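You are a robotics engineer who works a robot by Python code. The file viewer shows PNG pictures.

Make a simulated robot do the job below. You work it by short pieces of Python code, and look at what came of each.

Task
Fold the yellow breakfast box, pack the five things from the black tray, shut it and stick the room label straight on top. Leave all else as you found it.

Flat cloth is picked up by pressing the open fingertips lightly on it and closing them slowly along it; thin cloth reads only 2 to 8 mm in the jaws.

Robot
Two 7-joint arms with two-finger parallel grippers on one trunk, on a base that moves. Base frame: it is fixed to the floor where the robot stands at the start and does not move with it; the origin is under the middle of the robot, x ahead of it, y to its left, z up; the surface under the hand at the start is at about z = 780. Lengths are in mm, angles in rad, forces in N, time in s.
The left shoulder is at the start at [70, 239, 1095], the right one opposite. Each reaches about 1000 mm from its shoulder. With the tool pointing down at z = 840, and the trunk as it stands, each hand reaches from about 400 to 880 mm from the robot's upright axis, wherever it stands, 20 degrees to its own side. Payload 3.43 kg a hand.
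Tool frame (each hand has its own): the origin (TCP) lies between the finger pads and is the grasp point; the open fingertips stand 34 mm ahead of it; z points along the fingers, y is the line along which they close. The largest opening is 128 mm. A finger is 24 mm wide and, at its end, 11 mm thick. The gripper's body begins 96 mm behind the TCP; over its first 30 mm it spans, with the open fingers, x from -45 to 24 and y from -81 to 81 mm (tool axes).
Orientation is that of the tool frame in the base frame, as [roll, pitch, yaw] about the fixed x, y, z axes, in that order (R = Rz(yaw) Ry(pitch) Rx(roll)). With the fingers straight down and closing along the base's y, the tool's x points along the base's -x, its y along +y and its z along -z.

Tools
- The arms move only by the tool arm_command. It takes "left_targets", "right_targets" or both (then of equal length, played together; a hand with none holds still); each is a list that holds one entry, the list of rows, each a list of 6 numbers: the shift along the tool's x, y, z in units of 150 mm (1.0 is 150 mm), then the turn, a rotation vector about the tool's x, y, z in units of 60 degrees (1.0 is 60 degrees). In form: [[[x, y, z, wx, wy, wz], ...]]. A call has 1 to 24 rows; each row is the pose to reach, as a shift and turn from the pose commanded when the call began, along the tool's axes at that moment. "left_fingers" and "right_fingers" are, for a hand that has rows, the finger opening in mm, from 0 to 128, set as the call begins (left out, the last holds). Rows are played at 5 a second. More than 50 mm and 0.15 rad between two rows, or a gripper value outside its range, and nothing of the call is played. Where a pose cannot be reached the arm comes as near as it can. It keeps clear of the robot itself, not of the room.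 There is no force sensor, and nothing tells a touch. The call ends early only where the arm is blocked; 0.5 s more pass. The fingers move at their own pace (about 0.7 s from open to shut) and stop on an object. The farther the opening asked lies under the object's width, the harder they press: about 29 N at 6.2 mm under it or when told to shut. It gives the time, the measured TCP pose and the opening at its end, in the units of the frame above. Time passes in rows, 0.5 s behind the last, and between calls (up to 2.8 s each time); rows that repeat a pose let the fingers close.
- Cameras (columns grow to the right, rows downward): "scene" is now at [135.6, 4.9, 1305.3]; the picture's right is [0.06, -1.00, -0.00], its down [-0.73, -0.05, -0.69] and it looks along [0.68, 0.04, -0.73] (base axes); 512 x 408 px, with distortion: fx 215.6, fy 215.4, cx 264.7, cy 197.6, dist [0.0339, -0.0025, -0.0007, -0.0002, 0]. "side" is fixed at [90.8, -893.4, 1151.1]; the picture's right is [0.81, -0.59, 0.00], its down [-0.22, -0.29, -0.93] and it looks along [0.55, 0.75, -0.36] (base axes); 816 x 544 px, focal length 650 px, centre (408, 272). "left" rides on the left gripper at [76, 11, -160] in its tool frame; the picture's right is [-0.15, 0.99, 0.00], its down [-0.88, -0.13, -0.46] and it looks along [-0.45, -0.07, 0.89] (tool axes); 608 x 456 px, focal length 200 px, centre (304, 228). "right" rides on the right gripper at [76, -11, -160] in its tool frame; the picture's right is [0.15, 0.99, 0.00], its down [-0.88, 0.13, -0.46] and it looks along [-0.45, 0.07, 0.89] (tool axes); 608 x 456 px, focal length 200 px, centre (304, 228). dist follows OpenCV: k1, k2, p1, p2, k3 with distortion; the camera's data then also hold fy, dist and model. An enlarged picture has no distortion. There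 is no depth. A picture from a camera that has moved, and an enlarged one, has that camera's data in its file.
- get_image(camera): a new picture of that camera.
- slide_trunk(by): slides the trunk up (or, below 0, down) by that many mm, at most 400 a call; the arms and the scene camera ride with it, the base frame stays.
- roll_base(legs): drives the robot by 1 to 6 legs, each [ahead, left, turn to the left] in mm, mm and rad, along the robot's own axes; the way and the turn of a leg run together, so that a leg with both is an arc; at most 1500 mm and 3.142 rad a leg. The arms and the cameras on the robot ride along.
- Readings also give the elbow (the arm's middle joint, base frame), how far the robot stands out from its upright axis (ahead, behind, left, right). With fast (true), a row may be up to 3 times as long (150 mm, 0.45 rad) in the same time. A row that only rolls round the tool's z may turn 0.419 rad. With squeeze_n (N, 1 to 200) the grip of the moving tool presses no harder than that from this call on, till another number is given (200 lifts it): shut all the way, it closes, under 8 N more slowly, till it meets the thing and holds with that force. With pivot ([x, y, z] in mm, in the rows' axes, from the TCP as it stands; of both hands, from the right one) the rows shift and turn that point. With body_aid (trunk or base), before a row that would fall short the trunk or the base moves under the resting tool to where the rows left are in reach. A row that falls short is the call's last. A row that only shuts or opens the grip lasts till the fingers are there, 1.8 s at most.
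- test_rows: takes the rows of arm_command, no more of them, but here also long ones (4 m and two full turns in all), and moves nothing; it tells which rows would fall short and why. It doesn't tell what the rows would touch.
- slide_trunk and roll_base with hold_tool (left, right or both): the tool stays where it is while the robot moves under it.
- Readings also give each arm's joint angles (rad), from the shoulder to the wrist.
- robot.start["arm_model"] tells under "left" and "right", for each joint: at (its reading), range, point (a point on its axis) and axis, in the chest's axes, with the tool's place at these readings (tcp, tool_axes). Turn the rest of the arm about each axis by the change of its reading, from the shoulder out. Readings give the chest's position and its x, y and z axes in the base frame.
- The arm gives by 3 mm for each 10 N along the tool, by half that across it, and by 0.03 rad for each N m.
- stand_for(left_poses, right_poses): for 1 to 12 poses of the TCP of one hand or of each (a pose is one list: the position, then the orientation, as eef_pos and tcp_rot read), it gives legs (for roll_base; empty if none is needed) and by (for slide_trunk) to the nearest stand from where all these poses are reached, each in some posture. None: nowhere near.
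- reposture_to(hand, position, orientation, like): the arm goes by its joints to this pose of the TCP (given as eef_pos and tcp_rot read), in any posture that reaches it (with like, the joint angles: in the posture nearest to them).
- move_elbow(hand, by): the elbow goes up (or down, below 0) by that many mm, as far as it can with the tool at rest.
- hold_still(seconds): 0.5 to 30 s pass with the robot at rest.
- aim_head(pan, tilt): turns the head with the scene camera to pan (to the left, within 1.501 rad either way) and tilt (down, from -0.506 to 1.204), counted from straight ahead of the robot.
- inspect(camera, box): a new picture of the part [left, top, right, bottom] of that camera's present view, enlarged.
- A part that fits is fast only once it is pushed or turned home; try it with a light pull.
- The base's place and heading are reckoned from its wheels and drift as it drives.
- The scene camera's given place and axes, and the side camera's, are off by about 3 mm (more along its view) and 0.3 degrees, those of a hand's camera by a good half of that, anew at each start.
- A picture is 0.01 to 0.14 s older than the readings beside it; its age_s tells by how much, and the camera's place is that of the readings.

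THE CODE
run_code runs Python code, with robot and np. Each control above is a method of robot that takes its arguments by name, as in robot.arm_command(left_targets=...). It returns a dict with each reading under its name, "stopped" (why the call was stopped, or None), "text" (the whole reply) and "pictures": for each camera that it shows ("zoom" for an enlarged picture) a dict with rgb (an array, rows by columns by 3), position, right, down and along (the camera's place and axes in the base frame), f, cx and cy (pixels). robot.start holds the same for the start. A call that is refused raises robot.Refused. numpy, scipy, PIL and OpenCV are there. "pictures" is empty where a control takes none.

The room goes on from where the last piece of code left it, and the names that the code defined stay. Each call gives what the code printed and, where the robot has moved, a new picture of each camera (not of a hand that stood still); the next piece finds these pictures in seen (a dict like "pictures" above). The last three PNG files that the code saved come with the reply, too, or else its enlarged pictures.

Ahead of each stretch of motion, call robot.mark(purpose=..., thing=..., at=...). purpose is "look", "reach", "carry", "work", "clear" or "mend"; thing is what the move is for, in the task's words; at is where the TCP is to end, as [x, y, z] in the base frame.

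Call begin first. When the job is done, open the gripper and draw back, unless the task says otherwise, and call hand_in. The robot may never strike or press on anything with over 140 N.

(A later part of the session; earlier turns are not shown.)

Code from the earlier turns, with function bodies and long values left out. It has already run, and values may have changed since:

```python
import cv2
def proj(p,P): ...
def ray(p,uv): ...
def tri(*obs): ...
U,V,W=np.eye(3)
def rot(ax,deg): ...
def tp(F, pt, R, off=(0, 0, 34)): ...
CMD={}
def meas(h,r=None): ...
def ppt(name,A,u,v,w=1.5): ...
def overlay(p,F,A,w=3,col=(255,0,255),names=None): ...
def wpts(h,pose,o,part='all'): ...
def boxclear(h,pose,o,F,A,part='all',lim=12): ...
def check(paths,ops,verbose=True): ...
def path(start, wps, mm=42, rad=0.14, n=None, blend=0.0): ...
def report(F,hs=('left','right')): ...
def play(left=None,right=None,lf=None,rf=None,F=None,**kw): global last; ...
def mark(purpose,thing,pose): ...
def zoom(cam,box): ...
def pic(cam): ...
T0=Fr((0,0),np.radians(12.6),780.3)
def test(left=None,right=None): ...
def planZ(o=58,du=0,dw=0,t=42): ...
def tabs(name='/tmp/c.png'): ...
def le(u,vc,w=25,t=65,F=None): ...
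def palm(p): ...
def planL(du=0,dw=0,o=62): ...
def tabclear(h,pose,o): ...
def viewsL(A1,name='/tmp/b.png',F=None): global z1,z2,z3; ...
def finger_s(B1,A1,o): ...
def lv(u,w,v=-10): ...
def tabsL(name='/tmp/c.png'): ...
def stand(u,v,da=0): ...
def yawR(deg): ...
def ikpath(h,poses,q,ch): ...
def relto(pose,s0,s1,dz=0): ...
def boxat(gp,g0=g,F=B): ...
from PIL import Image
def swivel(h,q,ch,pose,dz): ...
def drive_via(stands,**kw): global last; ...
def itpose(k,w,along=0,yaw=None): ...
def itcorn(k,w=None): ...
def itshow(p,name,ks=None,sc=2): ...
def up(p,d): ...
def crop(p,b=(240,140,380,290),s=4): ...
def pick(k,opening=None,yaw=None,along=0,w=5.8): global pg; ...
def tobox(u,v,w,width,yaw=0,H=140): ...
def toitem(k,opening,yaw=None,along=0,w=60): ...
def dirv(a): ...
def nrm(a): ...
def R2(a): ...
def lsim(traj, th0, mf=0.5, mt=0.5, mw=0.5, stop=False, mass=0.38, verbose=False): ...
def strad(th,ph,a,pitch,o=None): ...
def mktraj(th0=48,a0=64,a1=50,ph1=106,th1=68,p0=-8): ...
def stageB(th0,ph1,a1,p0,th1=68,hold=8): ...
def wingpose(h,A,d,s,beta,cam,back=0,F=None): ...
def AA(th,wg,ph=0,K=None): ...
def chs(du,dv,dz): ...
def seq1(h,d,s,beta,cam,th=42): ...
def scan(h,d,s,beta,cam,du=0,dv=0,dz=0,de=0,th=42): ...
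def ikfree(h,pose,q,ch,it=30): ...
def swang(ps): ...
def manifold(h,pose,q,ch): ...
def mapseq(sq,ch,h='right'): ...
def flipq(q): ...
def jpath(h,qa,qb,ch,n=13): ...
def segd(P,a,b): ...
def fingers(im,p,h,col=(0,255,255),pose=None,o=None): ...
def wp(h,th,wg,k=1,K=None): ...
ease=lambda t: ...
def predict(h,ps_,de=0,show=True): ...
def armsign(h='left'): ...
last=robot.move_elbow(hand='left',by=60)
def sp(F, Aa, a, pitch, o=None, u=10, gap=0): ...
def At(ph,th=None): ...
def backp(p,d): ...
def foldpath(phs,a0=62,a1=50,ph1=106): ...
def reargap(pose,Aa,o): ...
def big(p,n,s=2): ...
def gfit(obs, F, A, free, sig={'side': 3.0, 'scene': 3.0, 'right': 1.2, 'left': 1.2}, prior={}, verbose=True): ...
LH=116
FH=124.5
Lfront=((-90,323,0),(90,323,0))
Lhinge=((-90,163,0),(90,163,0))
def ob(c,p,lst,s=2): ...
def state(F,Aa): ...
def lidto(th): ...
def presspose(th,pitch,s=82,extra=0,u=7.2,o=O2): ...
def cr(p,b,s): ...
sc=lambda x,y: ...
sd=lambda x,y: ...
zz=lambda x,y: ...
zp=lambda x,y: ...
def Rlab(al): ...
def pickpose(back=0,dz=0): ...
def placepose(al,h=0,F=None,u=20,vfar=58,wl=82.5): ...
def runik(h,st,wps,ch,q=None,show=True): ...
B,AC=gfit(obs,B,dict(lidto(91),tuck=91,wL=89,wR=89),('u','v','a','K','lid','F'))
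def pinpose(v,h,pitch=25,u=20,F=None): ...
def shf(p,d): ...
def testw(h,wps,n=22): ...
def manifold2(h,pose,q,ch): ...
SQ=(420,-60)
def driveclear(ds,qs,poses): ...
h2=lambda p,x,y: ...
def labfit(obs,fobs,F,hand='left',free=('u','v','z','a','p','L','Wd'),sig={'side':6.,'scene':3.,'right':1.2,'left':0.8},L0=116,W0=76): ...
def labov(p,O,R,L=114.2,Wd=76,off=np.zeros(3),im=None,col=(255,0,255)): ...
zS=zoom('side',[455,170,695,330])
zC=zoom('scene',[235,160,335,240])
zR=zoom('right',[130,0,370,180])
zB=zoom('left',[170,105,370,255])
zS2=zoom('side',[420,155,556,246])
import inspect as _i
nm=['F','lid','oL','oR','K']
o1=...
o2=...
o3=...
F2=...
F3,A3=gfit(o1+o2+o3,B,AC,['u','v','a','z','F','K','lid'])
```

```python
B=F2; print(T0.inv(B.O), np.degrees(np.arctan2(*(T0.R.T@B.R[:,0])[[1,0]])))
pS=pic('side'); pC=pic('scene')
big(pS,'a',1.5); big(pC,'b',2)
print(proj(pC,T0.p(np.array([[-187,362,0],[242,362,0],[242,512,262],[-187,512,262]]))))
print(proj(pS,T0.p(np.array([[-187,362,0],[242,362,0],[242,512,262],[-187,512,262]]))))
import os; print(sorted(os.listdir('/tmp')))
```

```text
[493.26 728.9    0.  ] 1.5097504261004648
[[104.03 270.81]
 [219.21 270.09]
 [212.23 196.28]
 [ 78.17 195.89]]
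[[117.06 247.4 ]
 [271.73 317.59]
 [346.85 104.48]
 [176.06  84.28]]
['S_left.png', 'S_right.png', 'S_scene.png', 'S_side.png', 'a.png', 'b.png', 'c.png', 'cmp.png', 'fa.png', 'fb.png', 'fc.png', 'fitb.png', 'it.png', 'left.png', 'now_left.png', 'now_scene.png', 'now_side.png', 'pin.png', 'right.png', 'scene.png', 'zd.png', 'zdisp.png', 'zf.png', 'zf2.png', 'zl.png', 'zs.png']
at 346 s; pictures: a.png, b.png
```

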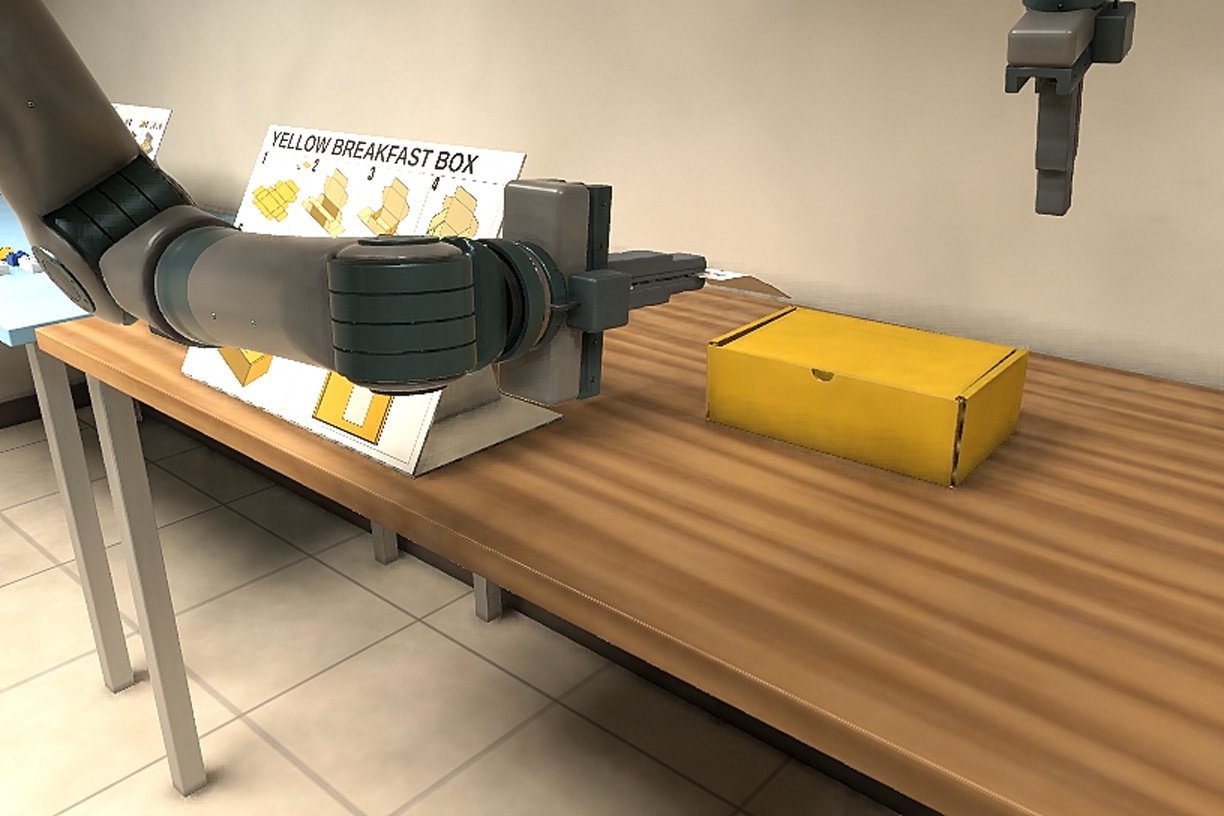

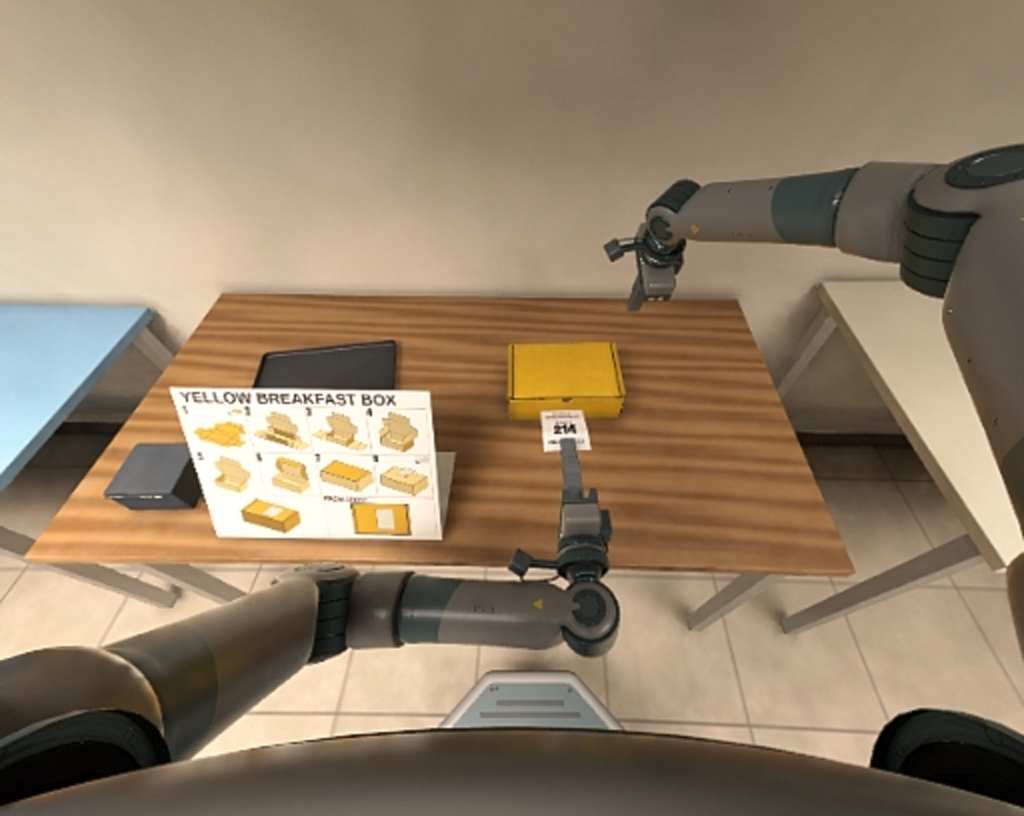

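```python
z1=zoom('scene',(150,220,230,280)); big(z1,'a',2)
z2=zoom('scene',(100,220,180,280)); big(z2,'b',2)
```

```text
at 346 s; pictures: a.png, b.png
```

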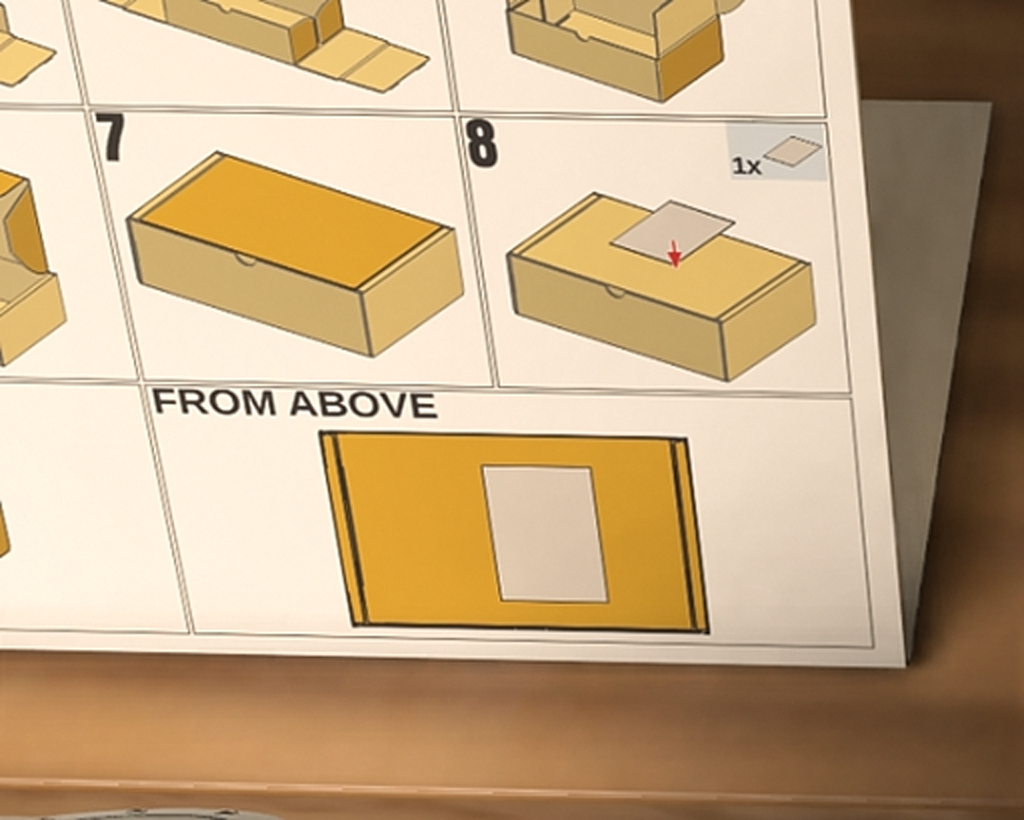

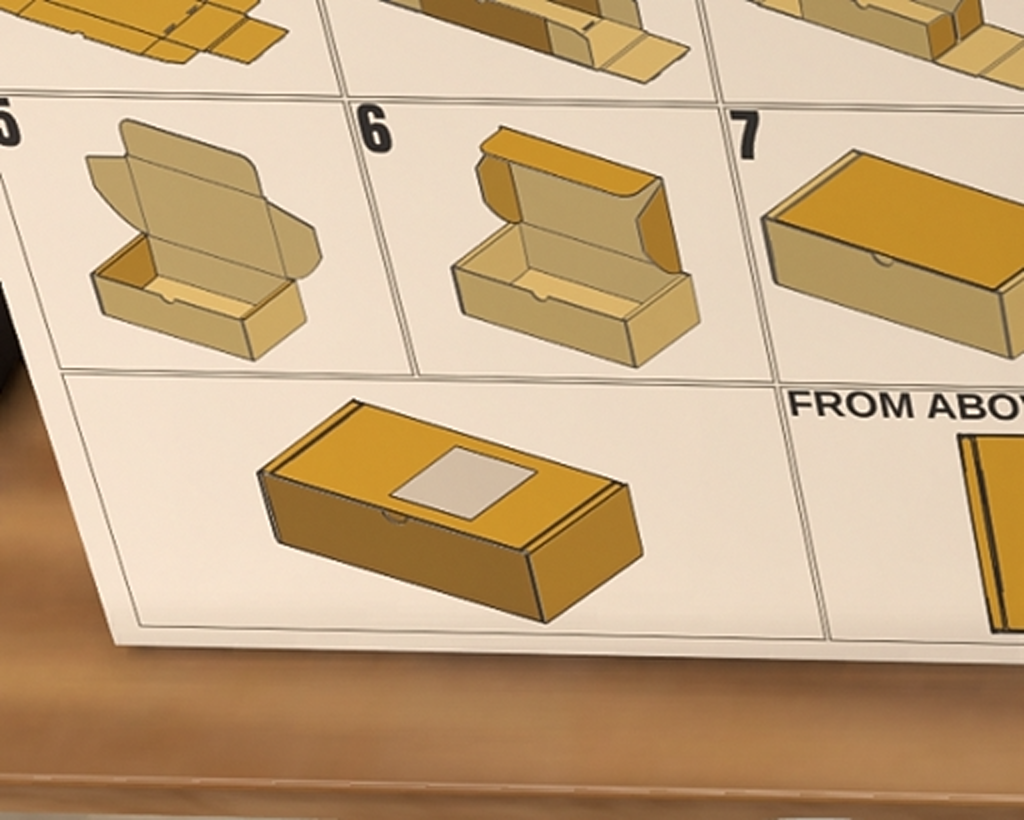

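```python
P,R=meas('left'); tip=P+R[:,2]*34
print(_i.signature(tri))
def tri2(items):
    A_=np.zeros((3,3)); b=np.zeros(3)
    for p,q,off in items:
        o,d=ray(p,np.array(q)/2); o=o+off; M=np.eye(3)-np.outer(d,d); A_+=M; b+=M@o
    X=np.linalg.solve(A_,b)
    return X,[float(np.linalg.norm(np.cross(X-ray(p,np.array(q)/2)[0]-off,ray(p,np.array(q)/2)[1]))) for p,q,off in items]
offC=B.R@np.array([0.3,-1.1,1.4]); Z=np.zeros(3)
for nme,it in (('far-left',[(zC,(362,467),offC),(zB,(689,330),Z)]),('near-left',[(zC,(380,672),offC),(zB,(784,420),Z)])):
    X,e=tri2(it); print(nme,(R.T@(X-tip)).round(1),np.round(e,1))
# far-right: on the same tool y as the far-left
X,_=tri2([(zC,(362,467),offC),(zB,(689,330),Z)]); yl=(R.T@(X-tip))[1]
for q,y in (((573,461),yl),((362,467),yl),((380,672),0),((618,663),0)):
    o,d=ray(zC,np.array(q)/2); o=R.T@(o+offC-tip); d=R.T@d; print((o+d*(y-o[1])/d[1]).round(1))
print(B.R.T@R)
```

```text
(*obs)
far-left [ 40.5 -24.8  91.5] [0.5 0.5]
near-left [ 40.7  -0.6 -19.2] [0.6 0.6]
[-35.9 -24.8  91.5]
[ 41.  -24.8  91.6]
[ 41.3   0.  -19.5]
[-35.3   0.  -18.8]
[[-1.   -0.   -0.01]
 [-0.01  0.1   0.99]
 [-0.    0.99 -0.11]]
at 346 s; pictures: none, as the robot has not moved
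```

```python
AC=dict(AC); AC.update({k:A3[k] for k in ('F','K','lid')})
def lp(al,v,w,u=22.8,yaw=0): return tp(B,(u,v,w),rot(W,yaw)@Rlab(al))
hovL=lp(8,-31,135); hovR=pinpose(42,55,25)
pl=path(CMD['left'],[(lp(7.5,-70,150),40),(hovL,20)],blend=0.8); pr=path(CMD['right'],[hovR],n=len(pl))
check({'left':pl,'right':pr},{'left':0,'right':0})
print(test(pl,pr))
for al in (8,10,12):
  for w in (94,96,98):
    print(al,w,boxclear('left',lp(al,-38,w),0,B,AC,lim=8),boxclear('left',lp(al,-38,w),8,B,AC,lim=8))
print([ (v,(ppt('lid',AC,0,v,-1.5)).round(1),(ppt('lid',AC,0,v,3)).round(1)) for v in (163,243,323)])
```

```text
check 8 rows {'hh': 43.3, 'arm': 117.4, 'sign': 104.3, 'ik': 0.0} {'left': array([ 0.7 , -0.08, -1.44,  1.  , -0.82, -1.16,  0.26]), 'right': array([ 1.45,  0.18, -2.11,  1.  , -1.79,  0.77, -0.52])}
every row is in reach
True
8 94 {'F': 0.5, 'lid': 3.4, 'tuck': 3.7} {'F': -0.7, 'lid': -0.5, 'tuck': -0.2}
8 96 {'F': 2.1, 'lid': 5.4, 'tuck': 5.7} {'F': -0.6, 'lid': 1.5, 'tuck': 1.7}
8 98 {'F': 4.0, 'lid': 7.4, 'tuck': 7.7} {'F': 0.1, 'lid': 3.5, 'tuck': 3.7}
10 94 {'F': 1.7, 'lid': 3.5, 'tuck': 5.1} {'F': -1.1, 'lid': -0.4, 'tuck': 1.1}
10 96 {'F': 3.6, 'lid': 5.5, 'tuck': 7.1} {'F': -0.4, 'lid': 1.6, 'tuck': 3.1}
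10 98 {'F': 5.6, 'lid': 7.5} {'F': 1.6, 'lid': 3.6, 'tuck': 5.1}
12 94 {'F': 3.2, 'lid': 3.6, 'tuck': 6.5} {'F': -0.8, 'lid': -0.3, 'tuck': 2.6}
12 96 {'F': 5.2, 'lid': 5.6} {'F': 1.2, 'lid': 1.7, 'tuck': 4.6}
12 98 {'F': 7.2, 'lid': 7.6} {'F': 3.2, 'lid': 3.7, 'tuck': 6.6}
[(163, array([ 0. , 78.4, 85.4]), array([ 0. , 78.5, 80.9])), (243, array([ 0. , -1.6, 82.6]), array([ 0. , -1.4, 78.1])), (323, array([  0. , -81.5,  79.7]), array([  0. , -81.4,  75.2]))]
at 346 s; pictures: scene, side
```

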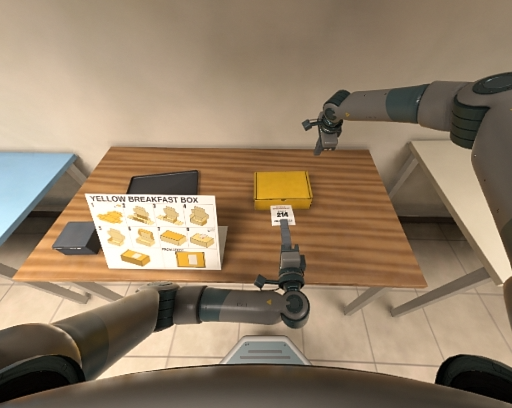

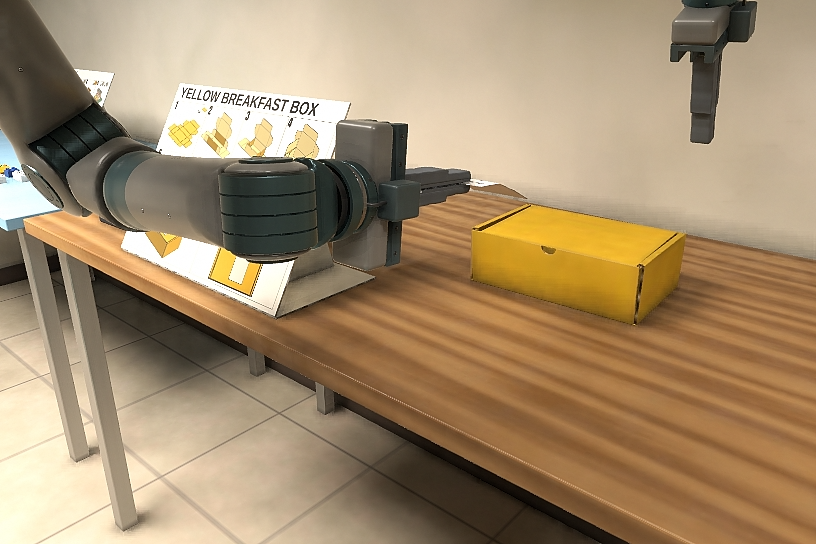

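```python
hovL=lp(10,-30,138); hovR=pinpose(42,58,25)
pl=path(CMD['left'],[(lp(9,-70,155),38),(hovL,18)],blend=0.8); pr=path(CMD['right'],[hovR],n=len(pl))
check({'left':pl,'right':pr},{'left':0,'right':0})
mark('carry','room label',hovL)
play(pl,pr,F=B)
zC=zoom('scene',(240,150,330,222)); zR=pic('right'); zB=pic('left')
big(zC,'a'); big(zR,'b'); big(zB,'c')
```

```text
check 9 rows {'hh': 42.1, 'arm': 111.7, 'sign': 103.0, 'ik': 0.0} {'left': array([ 0.71, -0.07, -1.43,  1.04, -0.77, -1.16,  0.21]), 'right': array([ 1.46,  0.18, -2.11,  1.01, -1.79,  0.77, -0.52])}
t 348.8 ["left joints allow a turn about the tool's z of: [3.84, -2.618]", "right joints allow a turn about the tool's z of: [3.665, -2.443]"]
left tip [ 22.9 -30.6 137.4] meas-cmd [ 0.2 -0.6 -0.6] rot [0.1 0.1 0.1] open 0.5 q [0.698, -0.066, -1.419, 1.072, -0.784, -1.176, 0.19] elbow [-269. -439.  292.]
right tip [ 18.4  39.7 141.3] meas-cmd [-1.5 -2.3  0.8] rot [-0.   0.1 -0.1] open 0.1 q [1.47, 0.197, -2.105, 1.059, -1.826, 0.778, -0.476] elbow [ 208. -305.  553.]
at 349 s; pictures: scene, right, left, side, a.png, b.png, c.png
```

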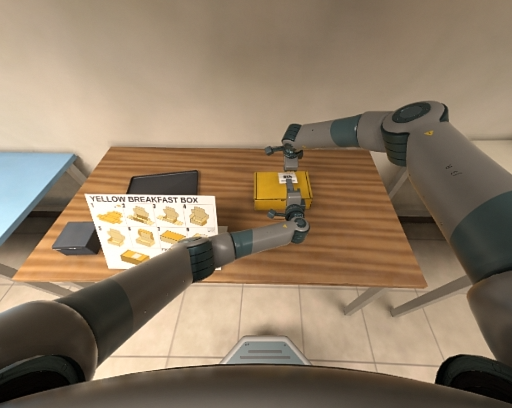

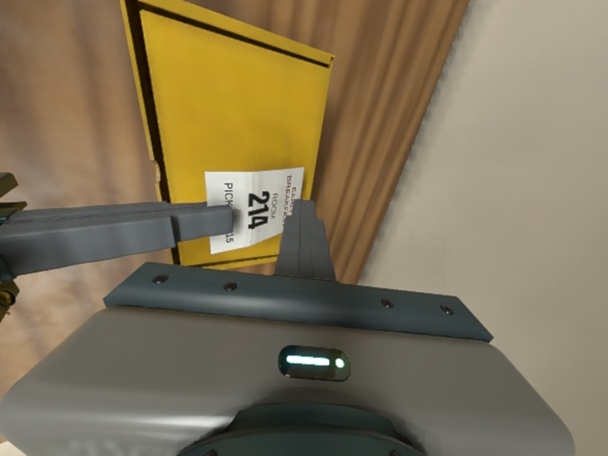

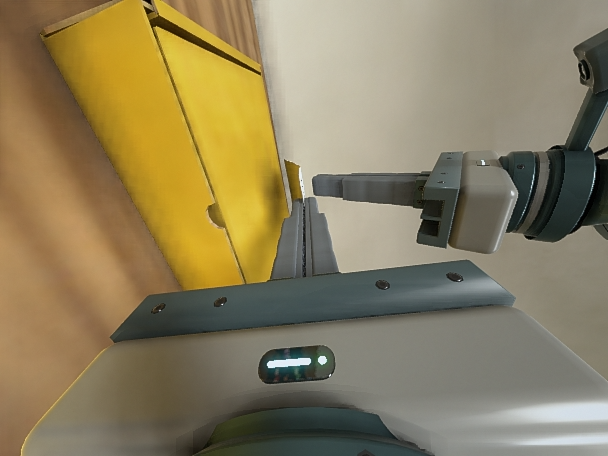

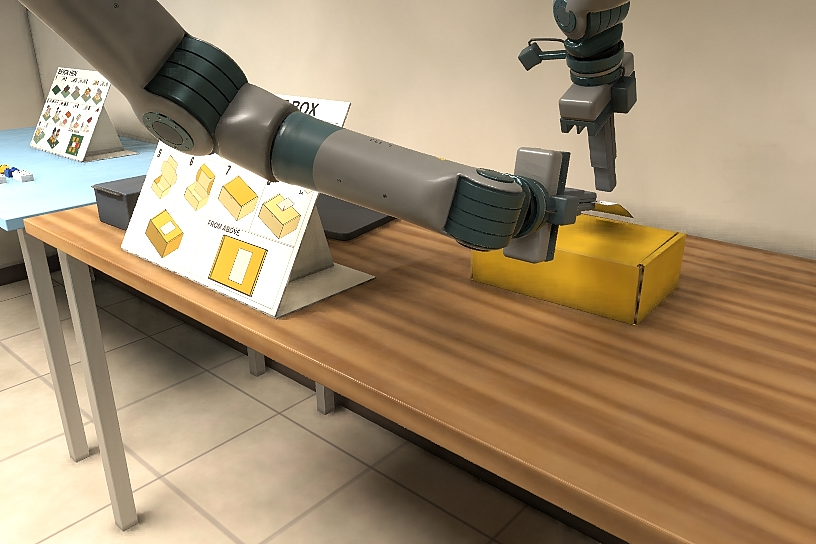

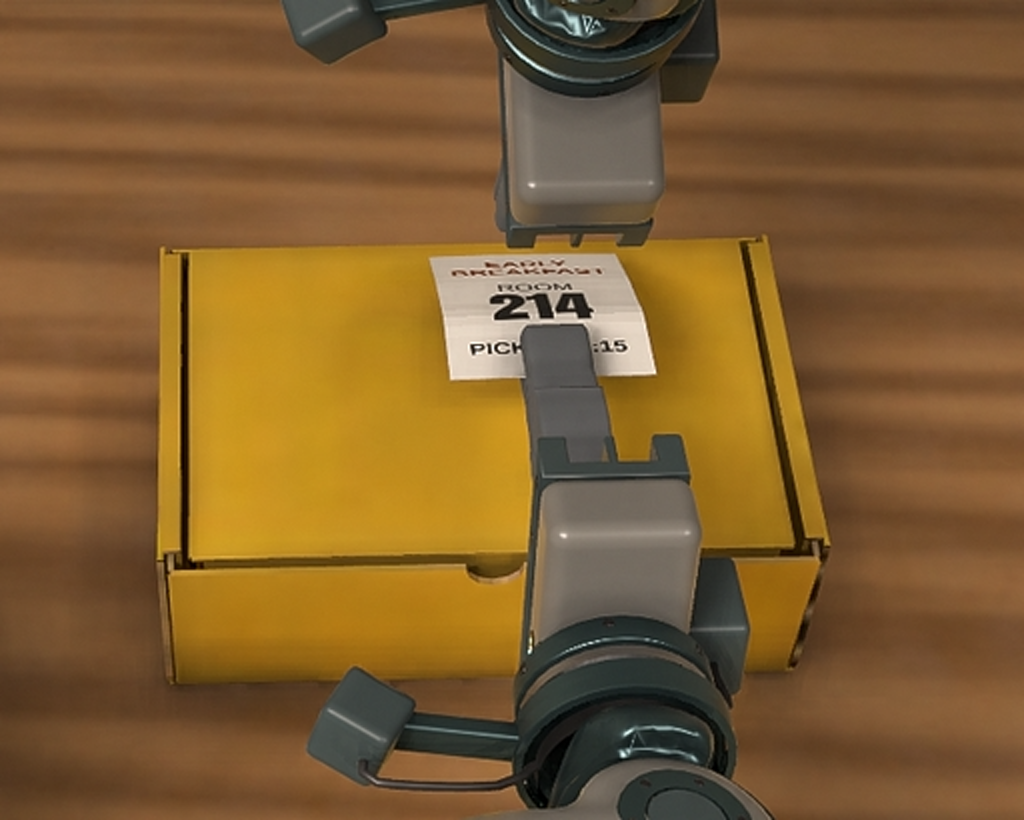

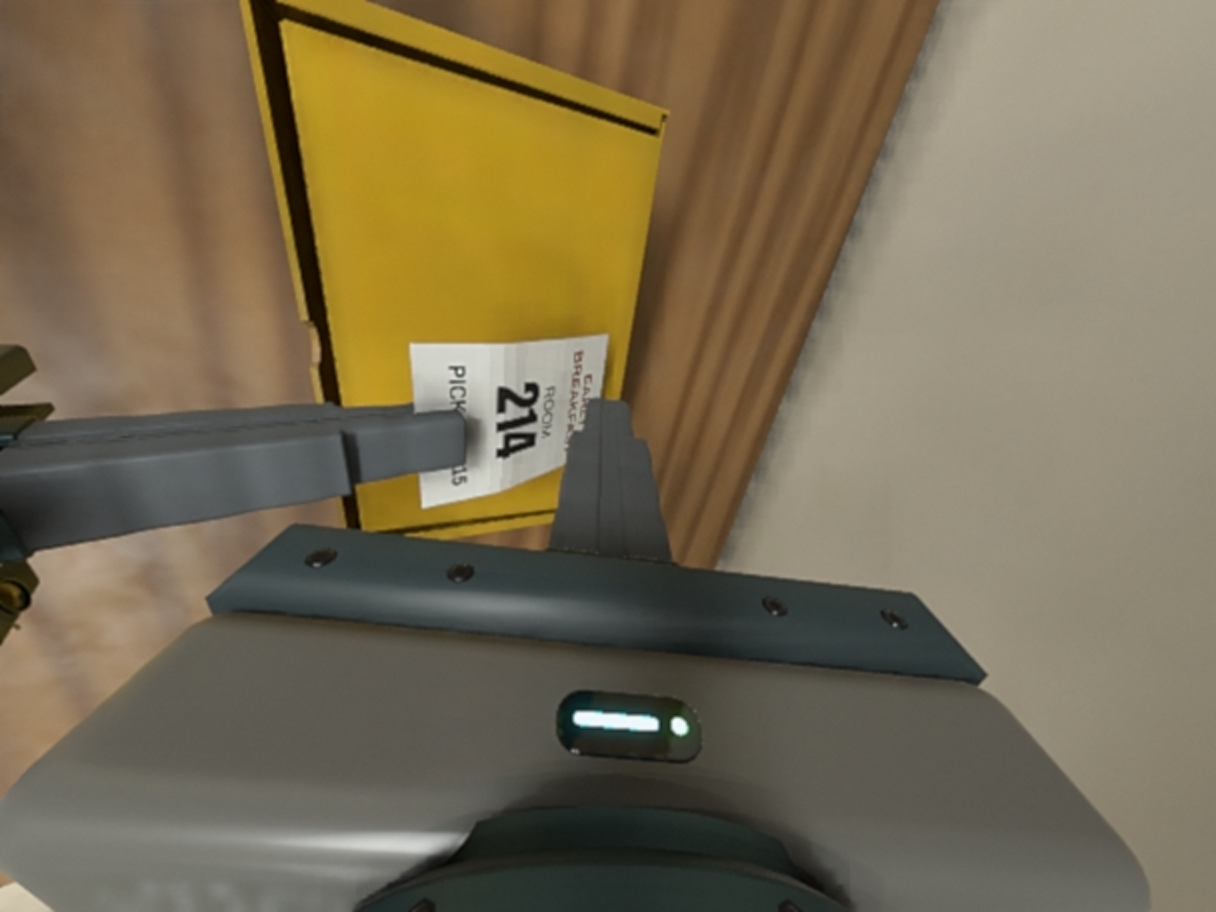

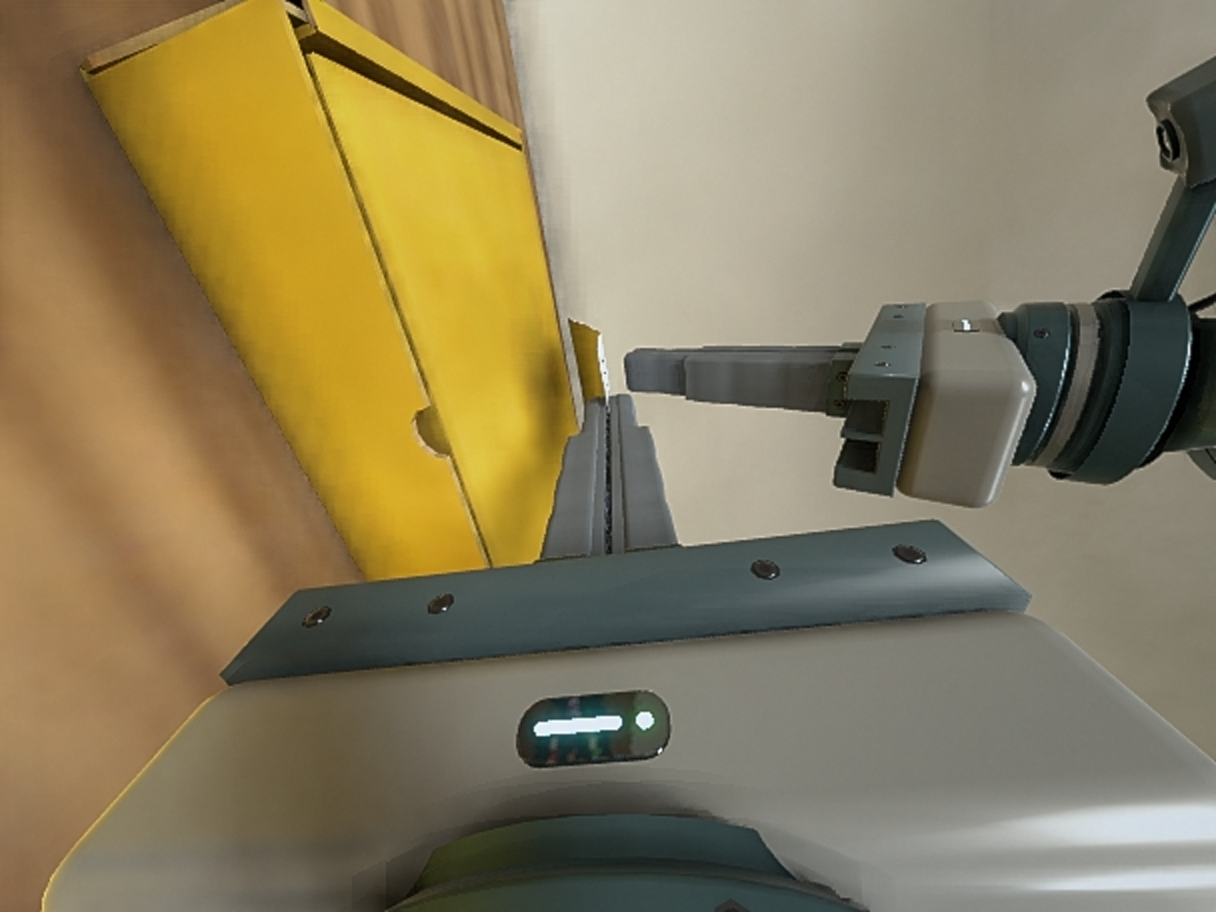

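```python
def gfit2(obs,F,A,free,**k):
    return gfit(obs,F,A,free,**k)
o1=ob('scene',zC,[('lid',(-LH,163,0),(188,251)),('lid',(LH,163,0),(741,240)),('lid',(-LH,323,0),(190,560)),('lid',(LH,323,0),(795,548)),('F',(-FH,-162,0),(168,571)),('F',(FH,-162,0),(818,556)),('F',(-FH,-82,0),(175,682))])
o2=ob('right',zR,[('lid',(-LH,323,0),(280,19)),('lid',(-LH,163,0),(659,136)),('lid',(LH,323,0),(362,529)),('lid',Lhinge,(621,395))])
o3=ob('left',zB,[('lid',(-LH,323,0),(307,52)),('lid',(-LH,163,0),(523,152)),('lid',Lfront,(493,566)),('F',(-FH,-82,0),(86,76))])
F3,A3=gfit(o1+o2+o3,B,AC,['u','v','a','z','lid'])
offs={'scene':B.R@np.array([0.3,-1.1,1.4])}
for nme,it in (('far-left',[(zC,(429,257),offs['scene']),(zR,(608,335),Z),(zB,(569,319),Z)]),('near-left',[(zC,(450,380),offs['scene']),(zR,(410,343),Z)]),('near-right',[(zC,(656,374),offs['scene']),(zR,(422,508),Z)])):
    X,e=tri2(it); print(nme,F3.inv(X).round(1),np.round(e,1))
    if nme=='far-left': zf=X[2]
for q in ((429,257),(618,253)):
    o,d=ray(zC,np.array(q)/2); o=o+offs['scene']; print(F3.inv(o+d*(zf-o[2])/d[2]).round(1))
print([ (v,(ppt('lid',A3,0,v,0)).round(1)) for v in (163,243,323)])
```

```text
{'u': -0.7, 'v': -0.5, 'a': 0.1, 'z': -1.7, 'lid': 89.7} rms 0.62 max 2.2 {'left': [-0.2, -0.3, -0.3], 'right': [0.1, 0.5, 0.3], 'scene': [0.1, -1.0, 0.1]}
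far-left [-16.3  55.9 100.8] [0.7 0.4 0.4]
near-left [-17.2 -48.6 142.4] [0.3 0.3]
near-right [ 58.9 -49.  143.8] [0. 0.]
[-16.8  56.6 100.8]
[ 61.   56.8 100.8]
[(163, array([ 0. , 78.4, 83.9])), (243, array([ 0. , -1.5, 80.8])), (323, array([  0. , -81.5,  77.7]))]
at 349 s; pictures: none, as the robot has not moved
```

```python
Bq=B; B=F3; AC=A3
def lidw(v): return 80.8+ (v+1.5)*(83.9-77.7)/159.9
def presspose(u,v,d,pitch=25):
    R=rot(U,pitch)@yawR(-90); p0=tp(B,(0,0,0),R); X=B.inv(wpts('right',p0,0)); k=X[:,2]<X[:,2].min()+0.3; lo=X[k].mean(0)
    return tp(B,np.array([u,v-lo[1],lidw(v)+d-X[:,2].min()]),R)
for pit in (10,15,20,25):
    R=rot(U,pit)@yawR(-90); X=B.inv(wpts('right',tp(B,(0,0,0),R),0)); k=X[:,2]<X[:,2].min()+0.3; print(pit,X[k].mean(0).round(1), check({'right':[presspose(20,45,0,pit)]},{'right':0},verbose=False)['ik'])
P,R=meas('left'); print(B.inv(P+R[:,2]*34), B.inv(CMD['left'][0]+CMD['left'][1][:,2]*34))
uL=22.6
w1=lp(10,-29.6,121.5,uL); w2=lp(10,-33.8,109.5,uL); w3=lp(10,-36.5,96.5,uL)
pl=path(CMD['left'],[(w1,9),(w2,6),(w3,6)]); pr=path(CMD['right'],[presspose(21,46,16)],n=len(pl))
check({'left':pl,'right':pr},{'left':0,'right':0}); print(boxclear('left',w3,0,B,AC),boxclear('left',w3,6,B,AC))
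```

```text
10 [  0.  -10.8  -1.9] 22.911140189912302
15 [ -0.  -10.6  -2.8] 0.00808794648198136
20 [  0.  -10.3  -3.8] 0.05541776726568439
25 [  0.  -10.   -4.6] 0.0011802678976033537
[ 23.58 -30.19 139.14] [ 23.46 -29.6  139.7 ]
check 7 rows {'hh': 45.1, 'arm': 114.9, 'sign': 102.6, 'ik': 0.1} {'left': array([ 0.67, -0.12, -1.45,  0.9 , -0.84, -1.12,  0.32]), 'right': array([ 1.37,  0.13, -2.08,  0.84, -1.76,  0.73, -0.63])}
{'F': 4.6, 'lid': 6.3, 'tuck': 8.3} {'F': 1.8, 'lid': 3.4, 'tuck': 5.3}
at 349 s; pictures: none, as the robot has not moved
```

```python
mark('carry','room label',w3)
play(pl,pr,F=B)
zC=zoom('scene',(240,150,330,222)); zR=zoom('right',(100,0,420,240)); zS=zoom('side',(500,160,700,293)); zB=zoom('left',(200,80,380,260))
big(zC,'a'); big(zR,'b'); big(zS,'c',1.5)
```

```text
t 351.2 ["left joints allow a turn about the tool's z of: [3.84, -2.793]", "right joints allow a turn about the tool's z of: [3.665, -2.269]"]
left tip [ 21.2 -36.3  97.3] meas-cmd [-1.4  0.2  0.8] rot [ 0.1  0.1 -0. ] open 0.5 q [0.665, -0.11, -1.44, 0.916, -0.853, -1.124, 0.311] elbow [-253. -450.  283.]
right tip [ 19.4  54.7 103. ] meas-cmd [-1.6 -1.3 -0.3] rot [-0.   0.2 -0.1] open 0.1 q [1.379, 0.14, -2.084, 0.876, -1.784, 0.737, -0.593] elbow [ 185. -308.  518.]
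at 351 s; pictures: scene, right, left, side, a.png, b.png, c.png
```

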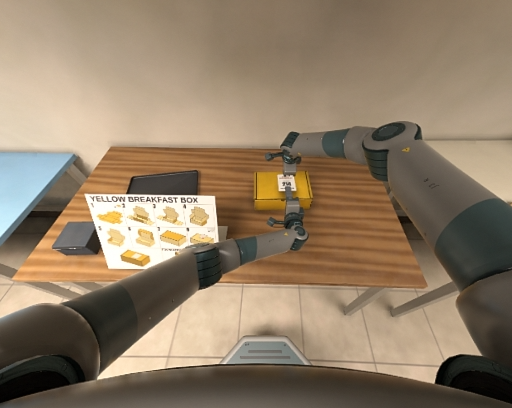

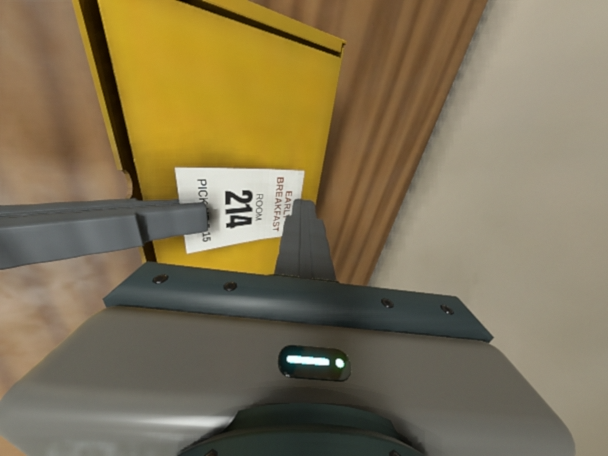

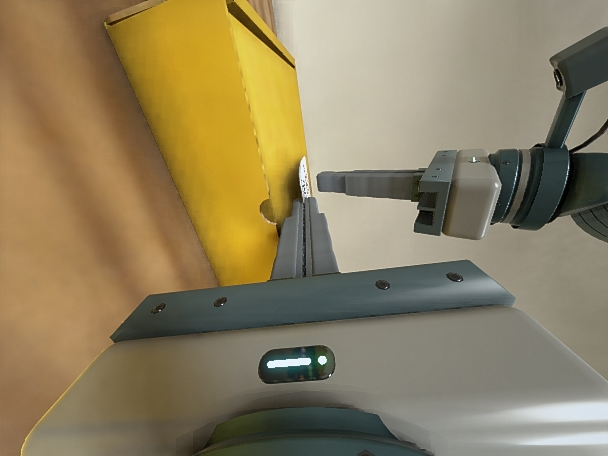

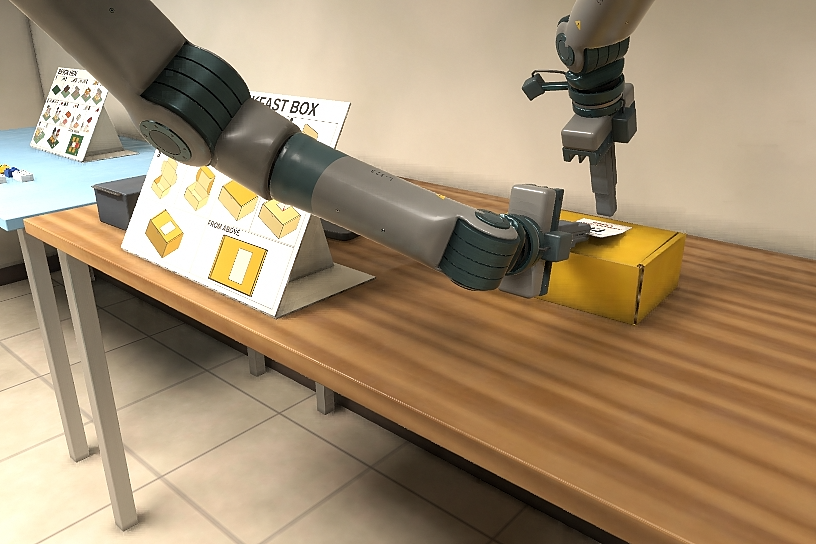

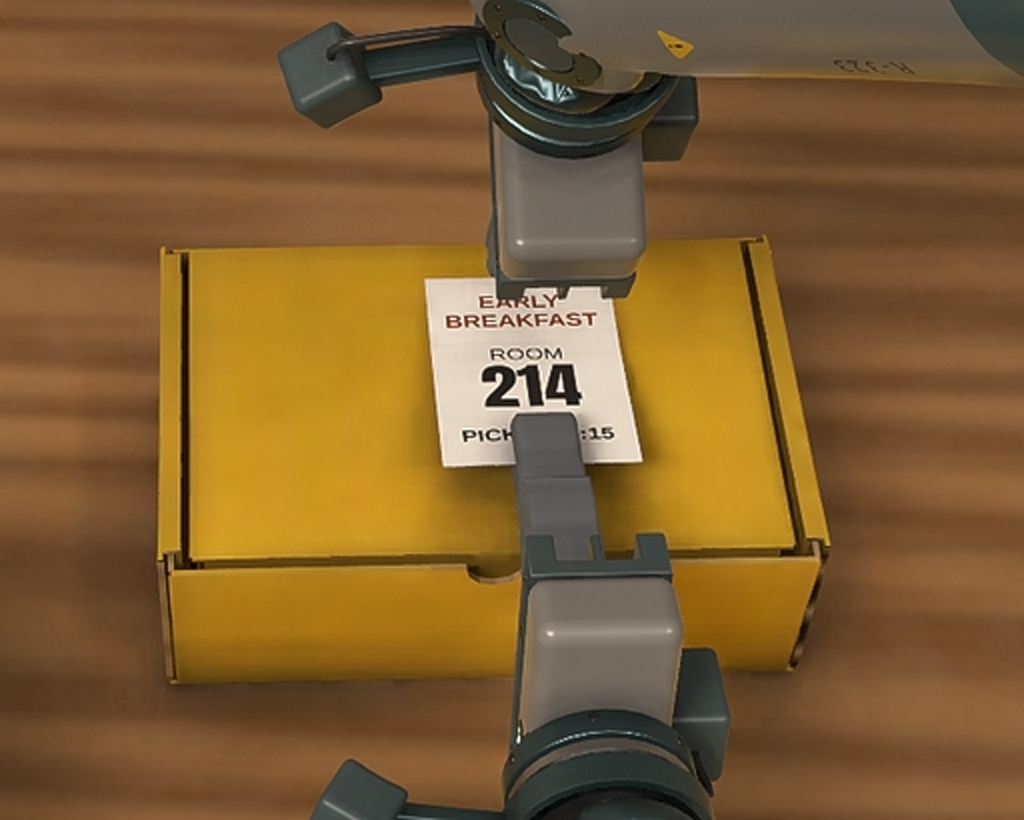

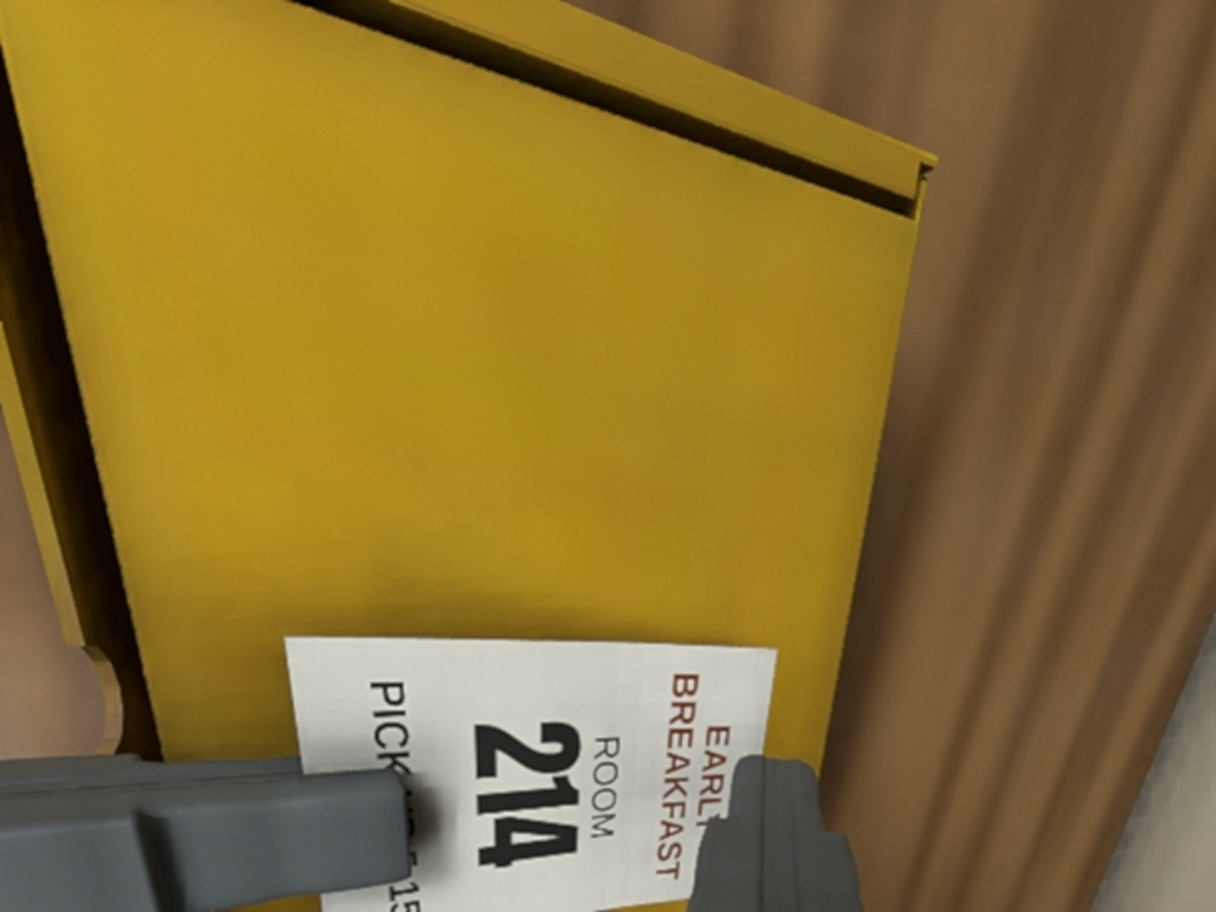

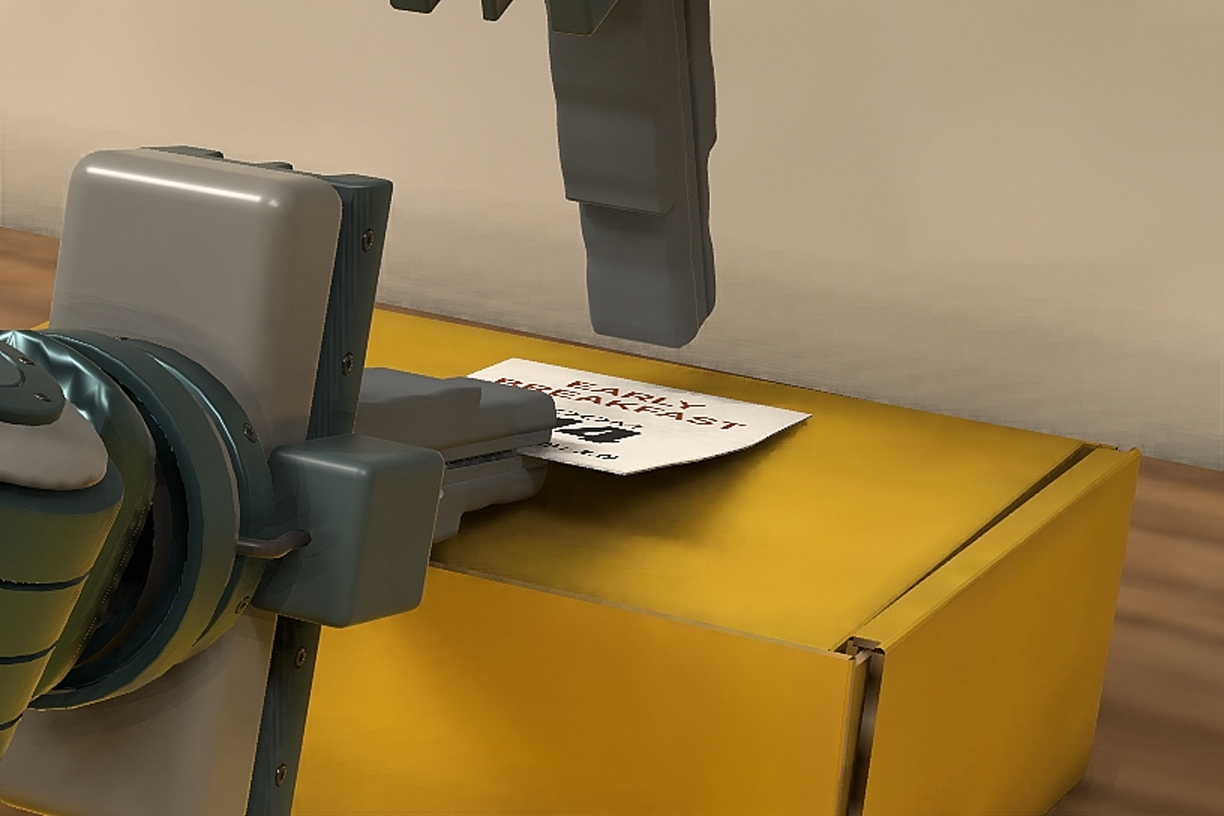

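```python
offs={'scene':B.R@np.array([0.1,-1.0,0.1])}
for nme,it in (('far-left',[(zC,(425,279),offs['scene']),(zR,(777,649),Z)]),('near-left',[(zC,(443,466),offs['scene']),(zR,(285,636),Z)])):
    X,e=tri2(it); print(nme,B.inv(X).round(1),np.round(e,1)); zf=X[2]
for q in ((443,466),(643,462)):
    o,d=ray(zC,np.array(q)/2); o=o+offs['scene']; print(B.inv(o+d*(zf-o[2])/d[2]).round(1))
def onlid(p,q,off=Z,d=0):
    o,dr=ray(p,np.array(q)/2); o=B.inv(o+off); dr=B.R.T@dr; s=(83.9-77.7)/159.9
    t=(80.8+d+(o[1]+1.5)*s-o[2])/(dr[2]-s*dr[1]); return (o+dr*t).round(1)
print('lid check',onlid(zR,(914,219)),onlid(zR,(162,760)),onlid(zR,(822,770)),onlid(zR,(777,649)))
```

```text
far-left [-17.6  59.3  84.3] [0.3 0.3]
near-left [-18.1 -53.7  98.1] [0.5 0.5]
[-18.6 -53.9  98.1]
[ 58.2 -53.9  98.1]
lid check [-114.8   78.6   83.9] [ 15.1 -82.   77.7] [18.5 80.8 84. ] [-17.1  60.   83.2]
at 351 s; pictures: none, as the robot has not moved
```

```python
w4=lp(10,-39.3,96.5,uL)
pin=presspose(21.5,48,-5)
pr=[presspose(21.5,48,9),presspose(21.5,48,4),presspose(21.5,48,0),presspose(21.5,48,-3),pin]
pl=[w4]*len(pr)
mark('work','room label',pin)
play(pl,pr,F=B)
zC=zoom('scene',(240,150,330,222)); zR=zoom('right',(100,0,420,240)); zS=zoom('side',(500,160,700,293))
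big(zC,'a'); big(zR,'b'); big(zS,'c',1.5)
```

```text
t 352.6 ["left joints allow a turn about the tool's z of: [3.84, -2.793]", "right joints allow a turn about the tool's z of: [3.84, -2.269]"]
left tip [ 22.3 -38.5  97.5] meas-cmd [-0.4  0.8  0.9] rot [ 0.2  0.1 -0.1] open 0.5 q [0.665, -0.106, -1.44, 0.918, -0.853, -1.122, 0.311] elbow [-249. -450.  286.]
right tip [18.6 57.6 88.2] meas-cmd [-2.9 -0.5  5.8] rot [ 0.1  0.1 -0.1] open 0.1 q [1.339, 0.113, -2.073, 0.796, -1.766, 0.719, -0.644] elbow [ 171. -313.  501.]
at 353 s; pictures: scene, right, side, a.png, b.png, c.png
```

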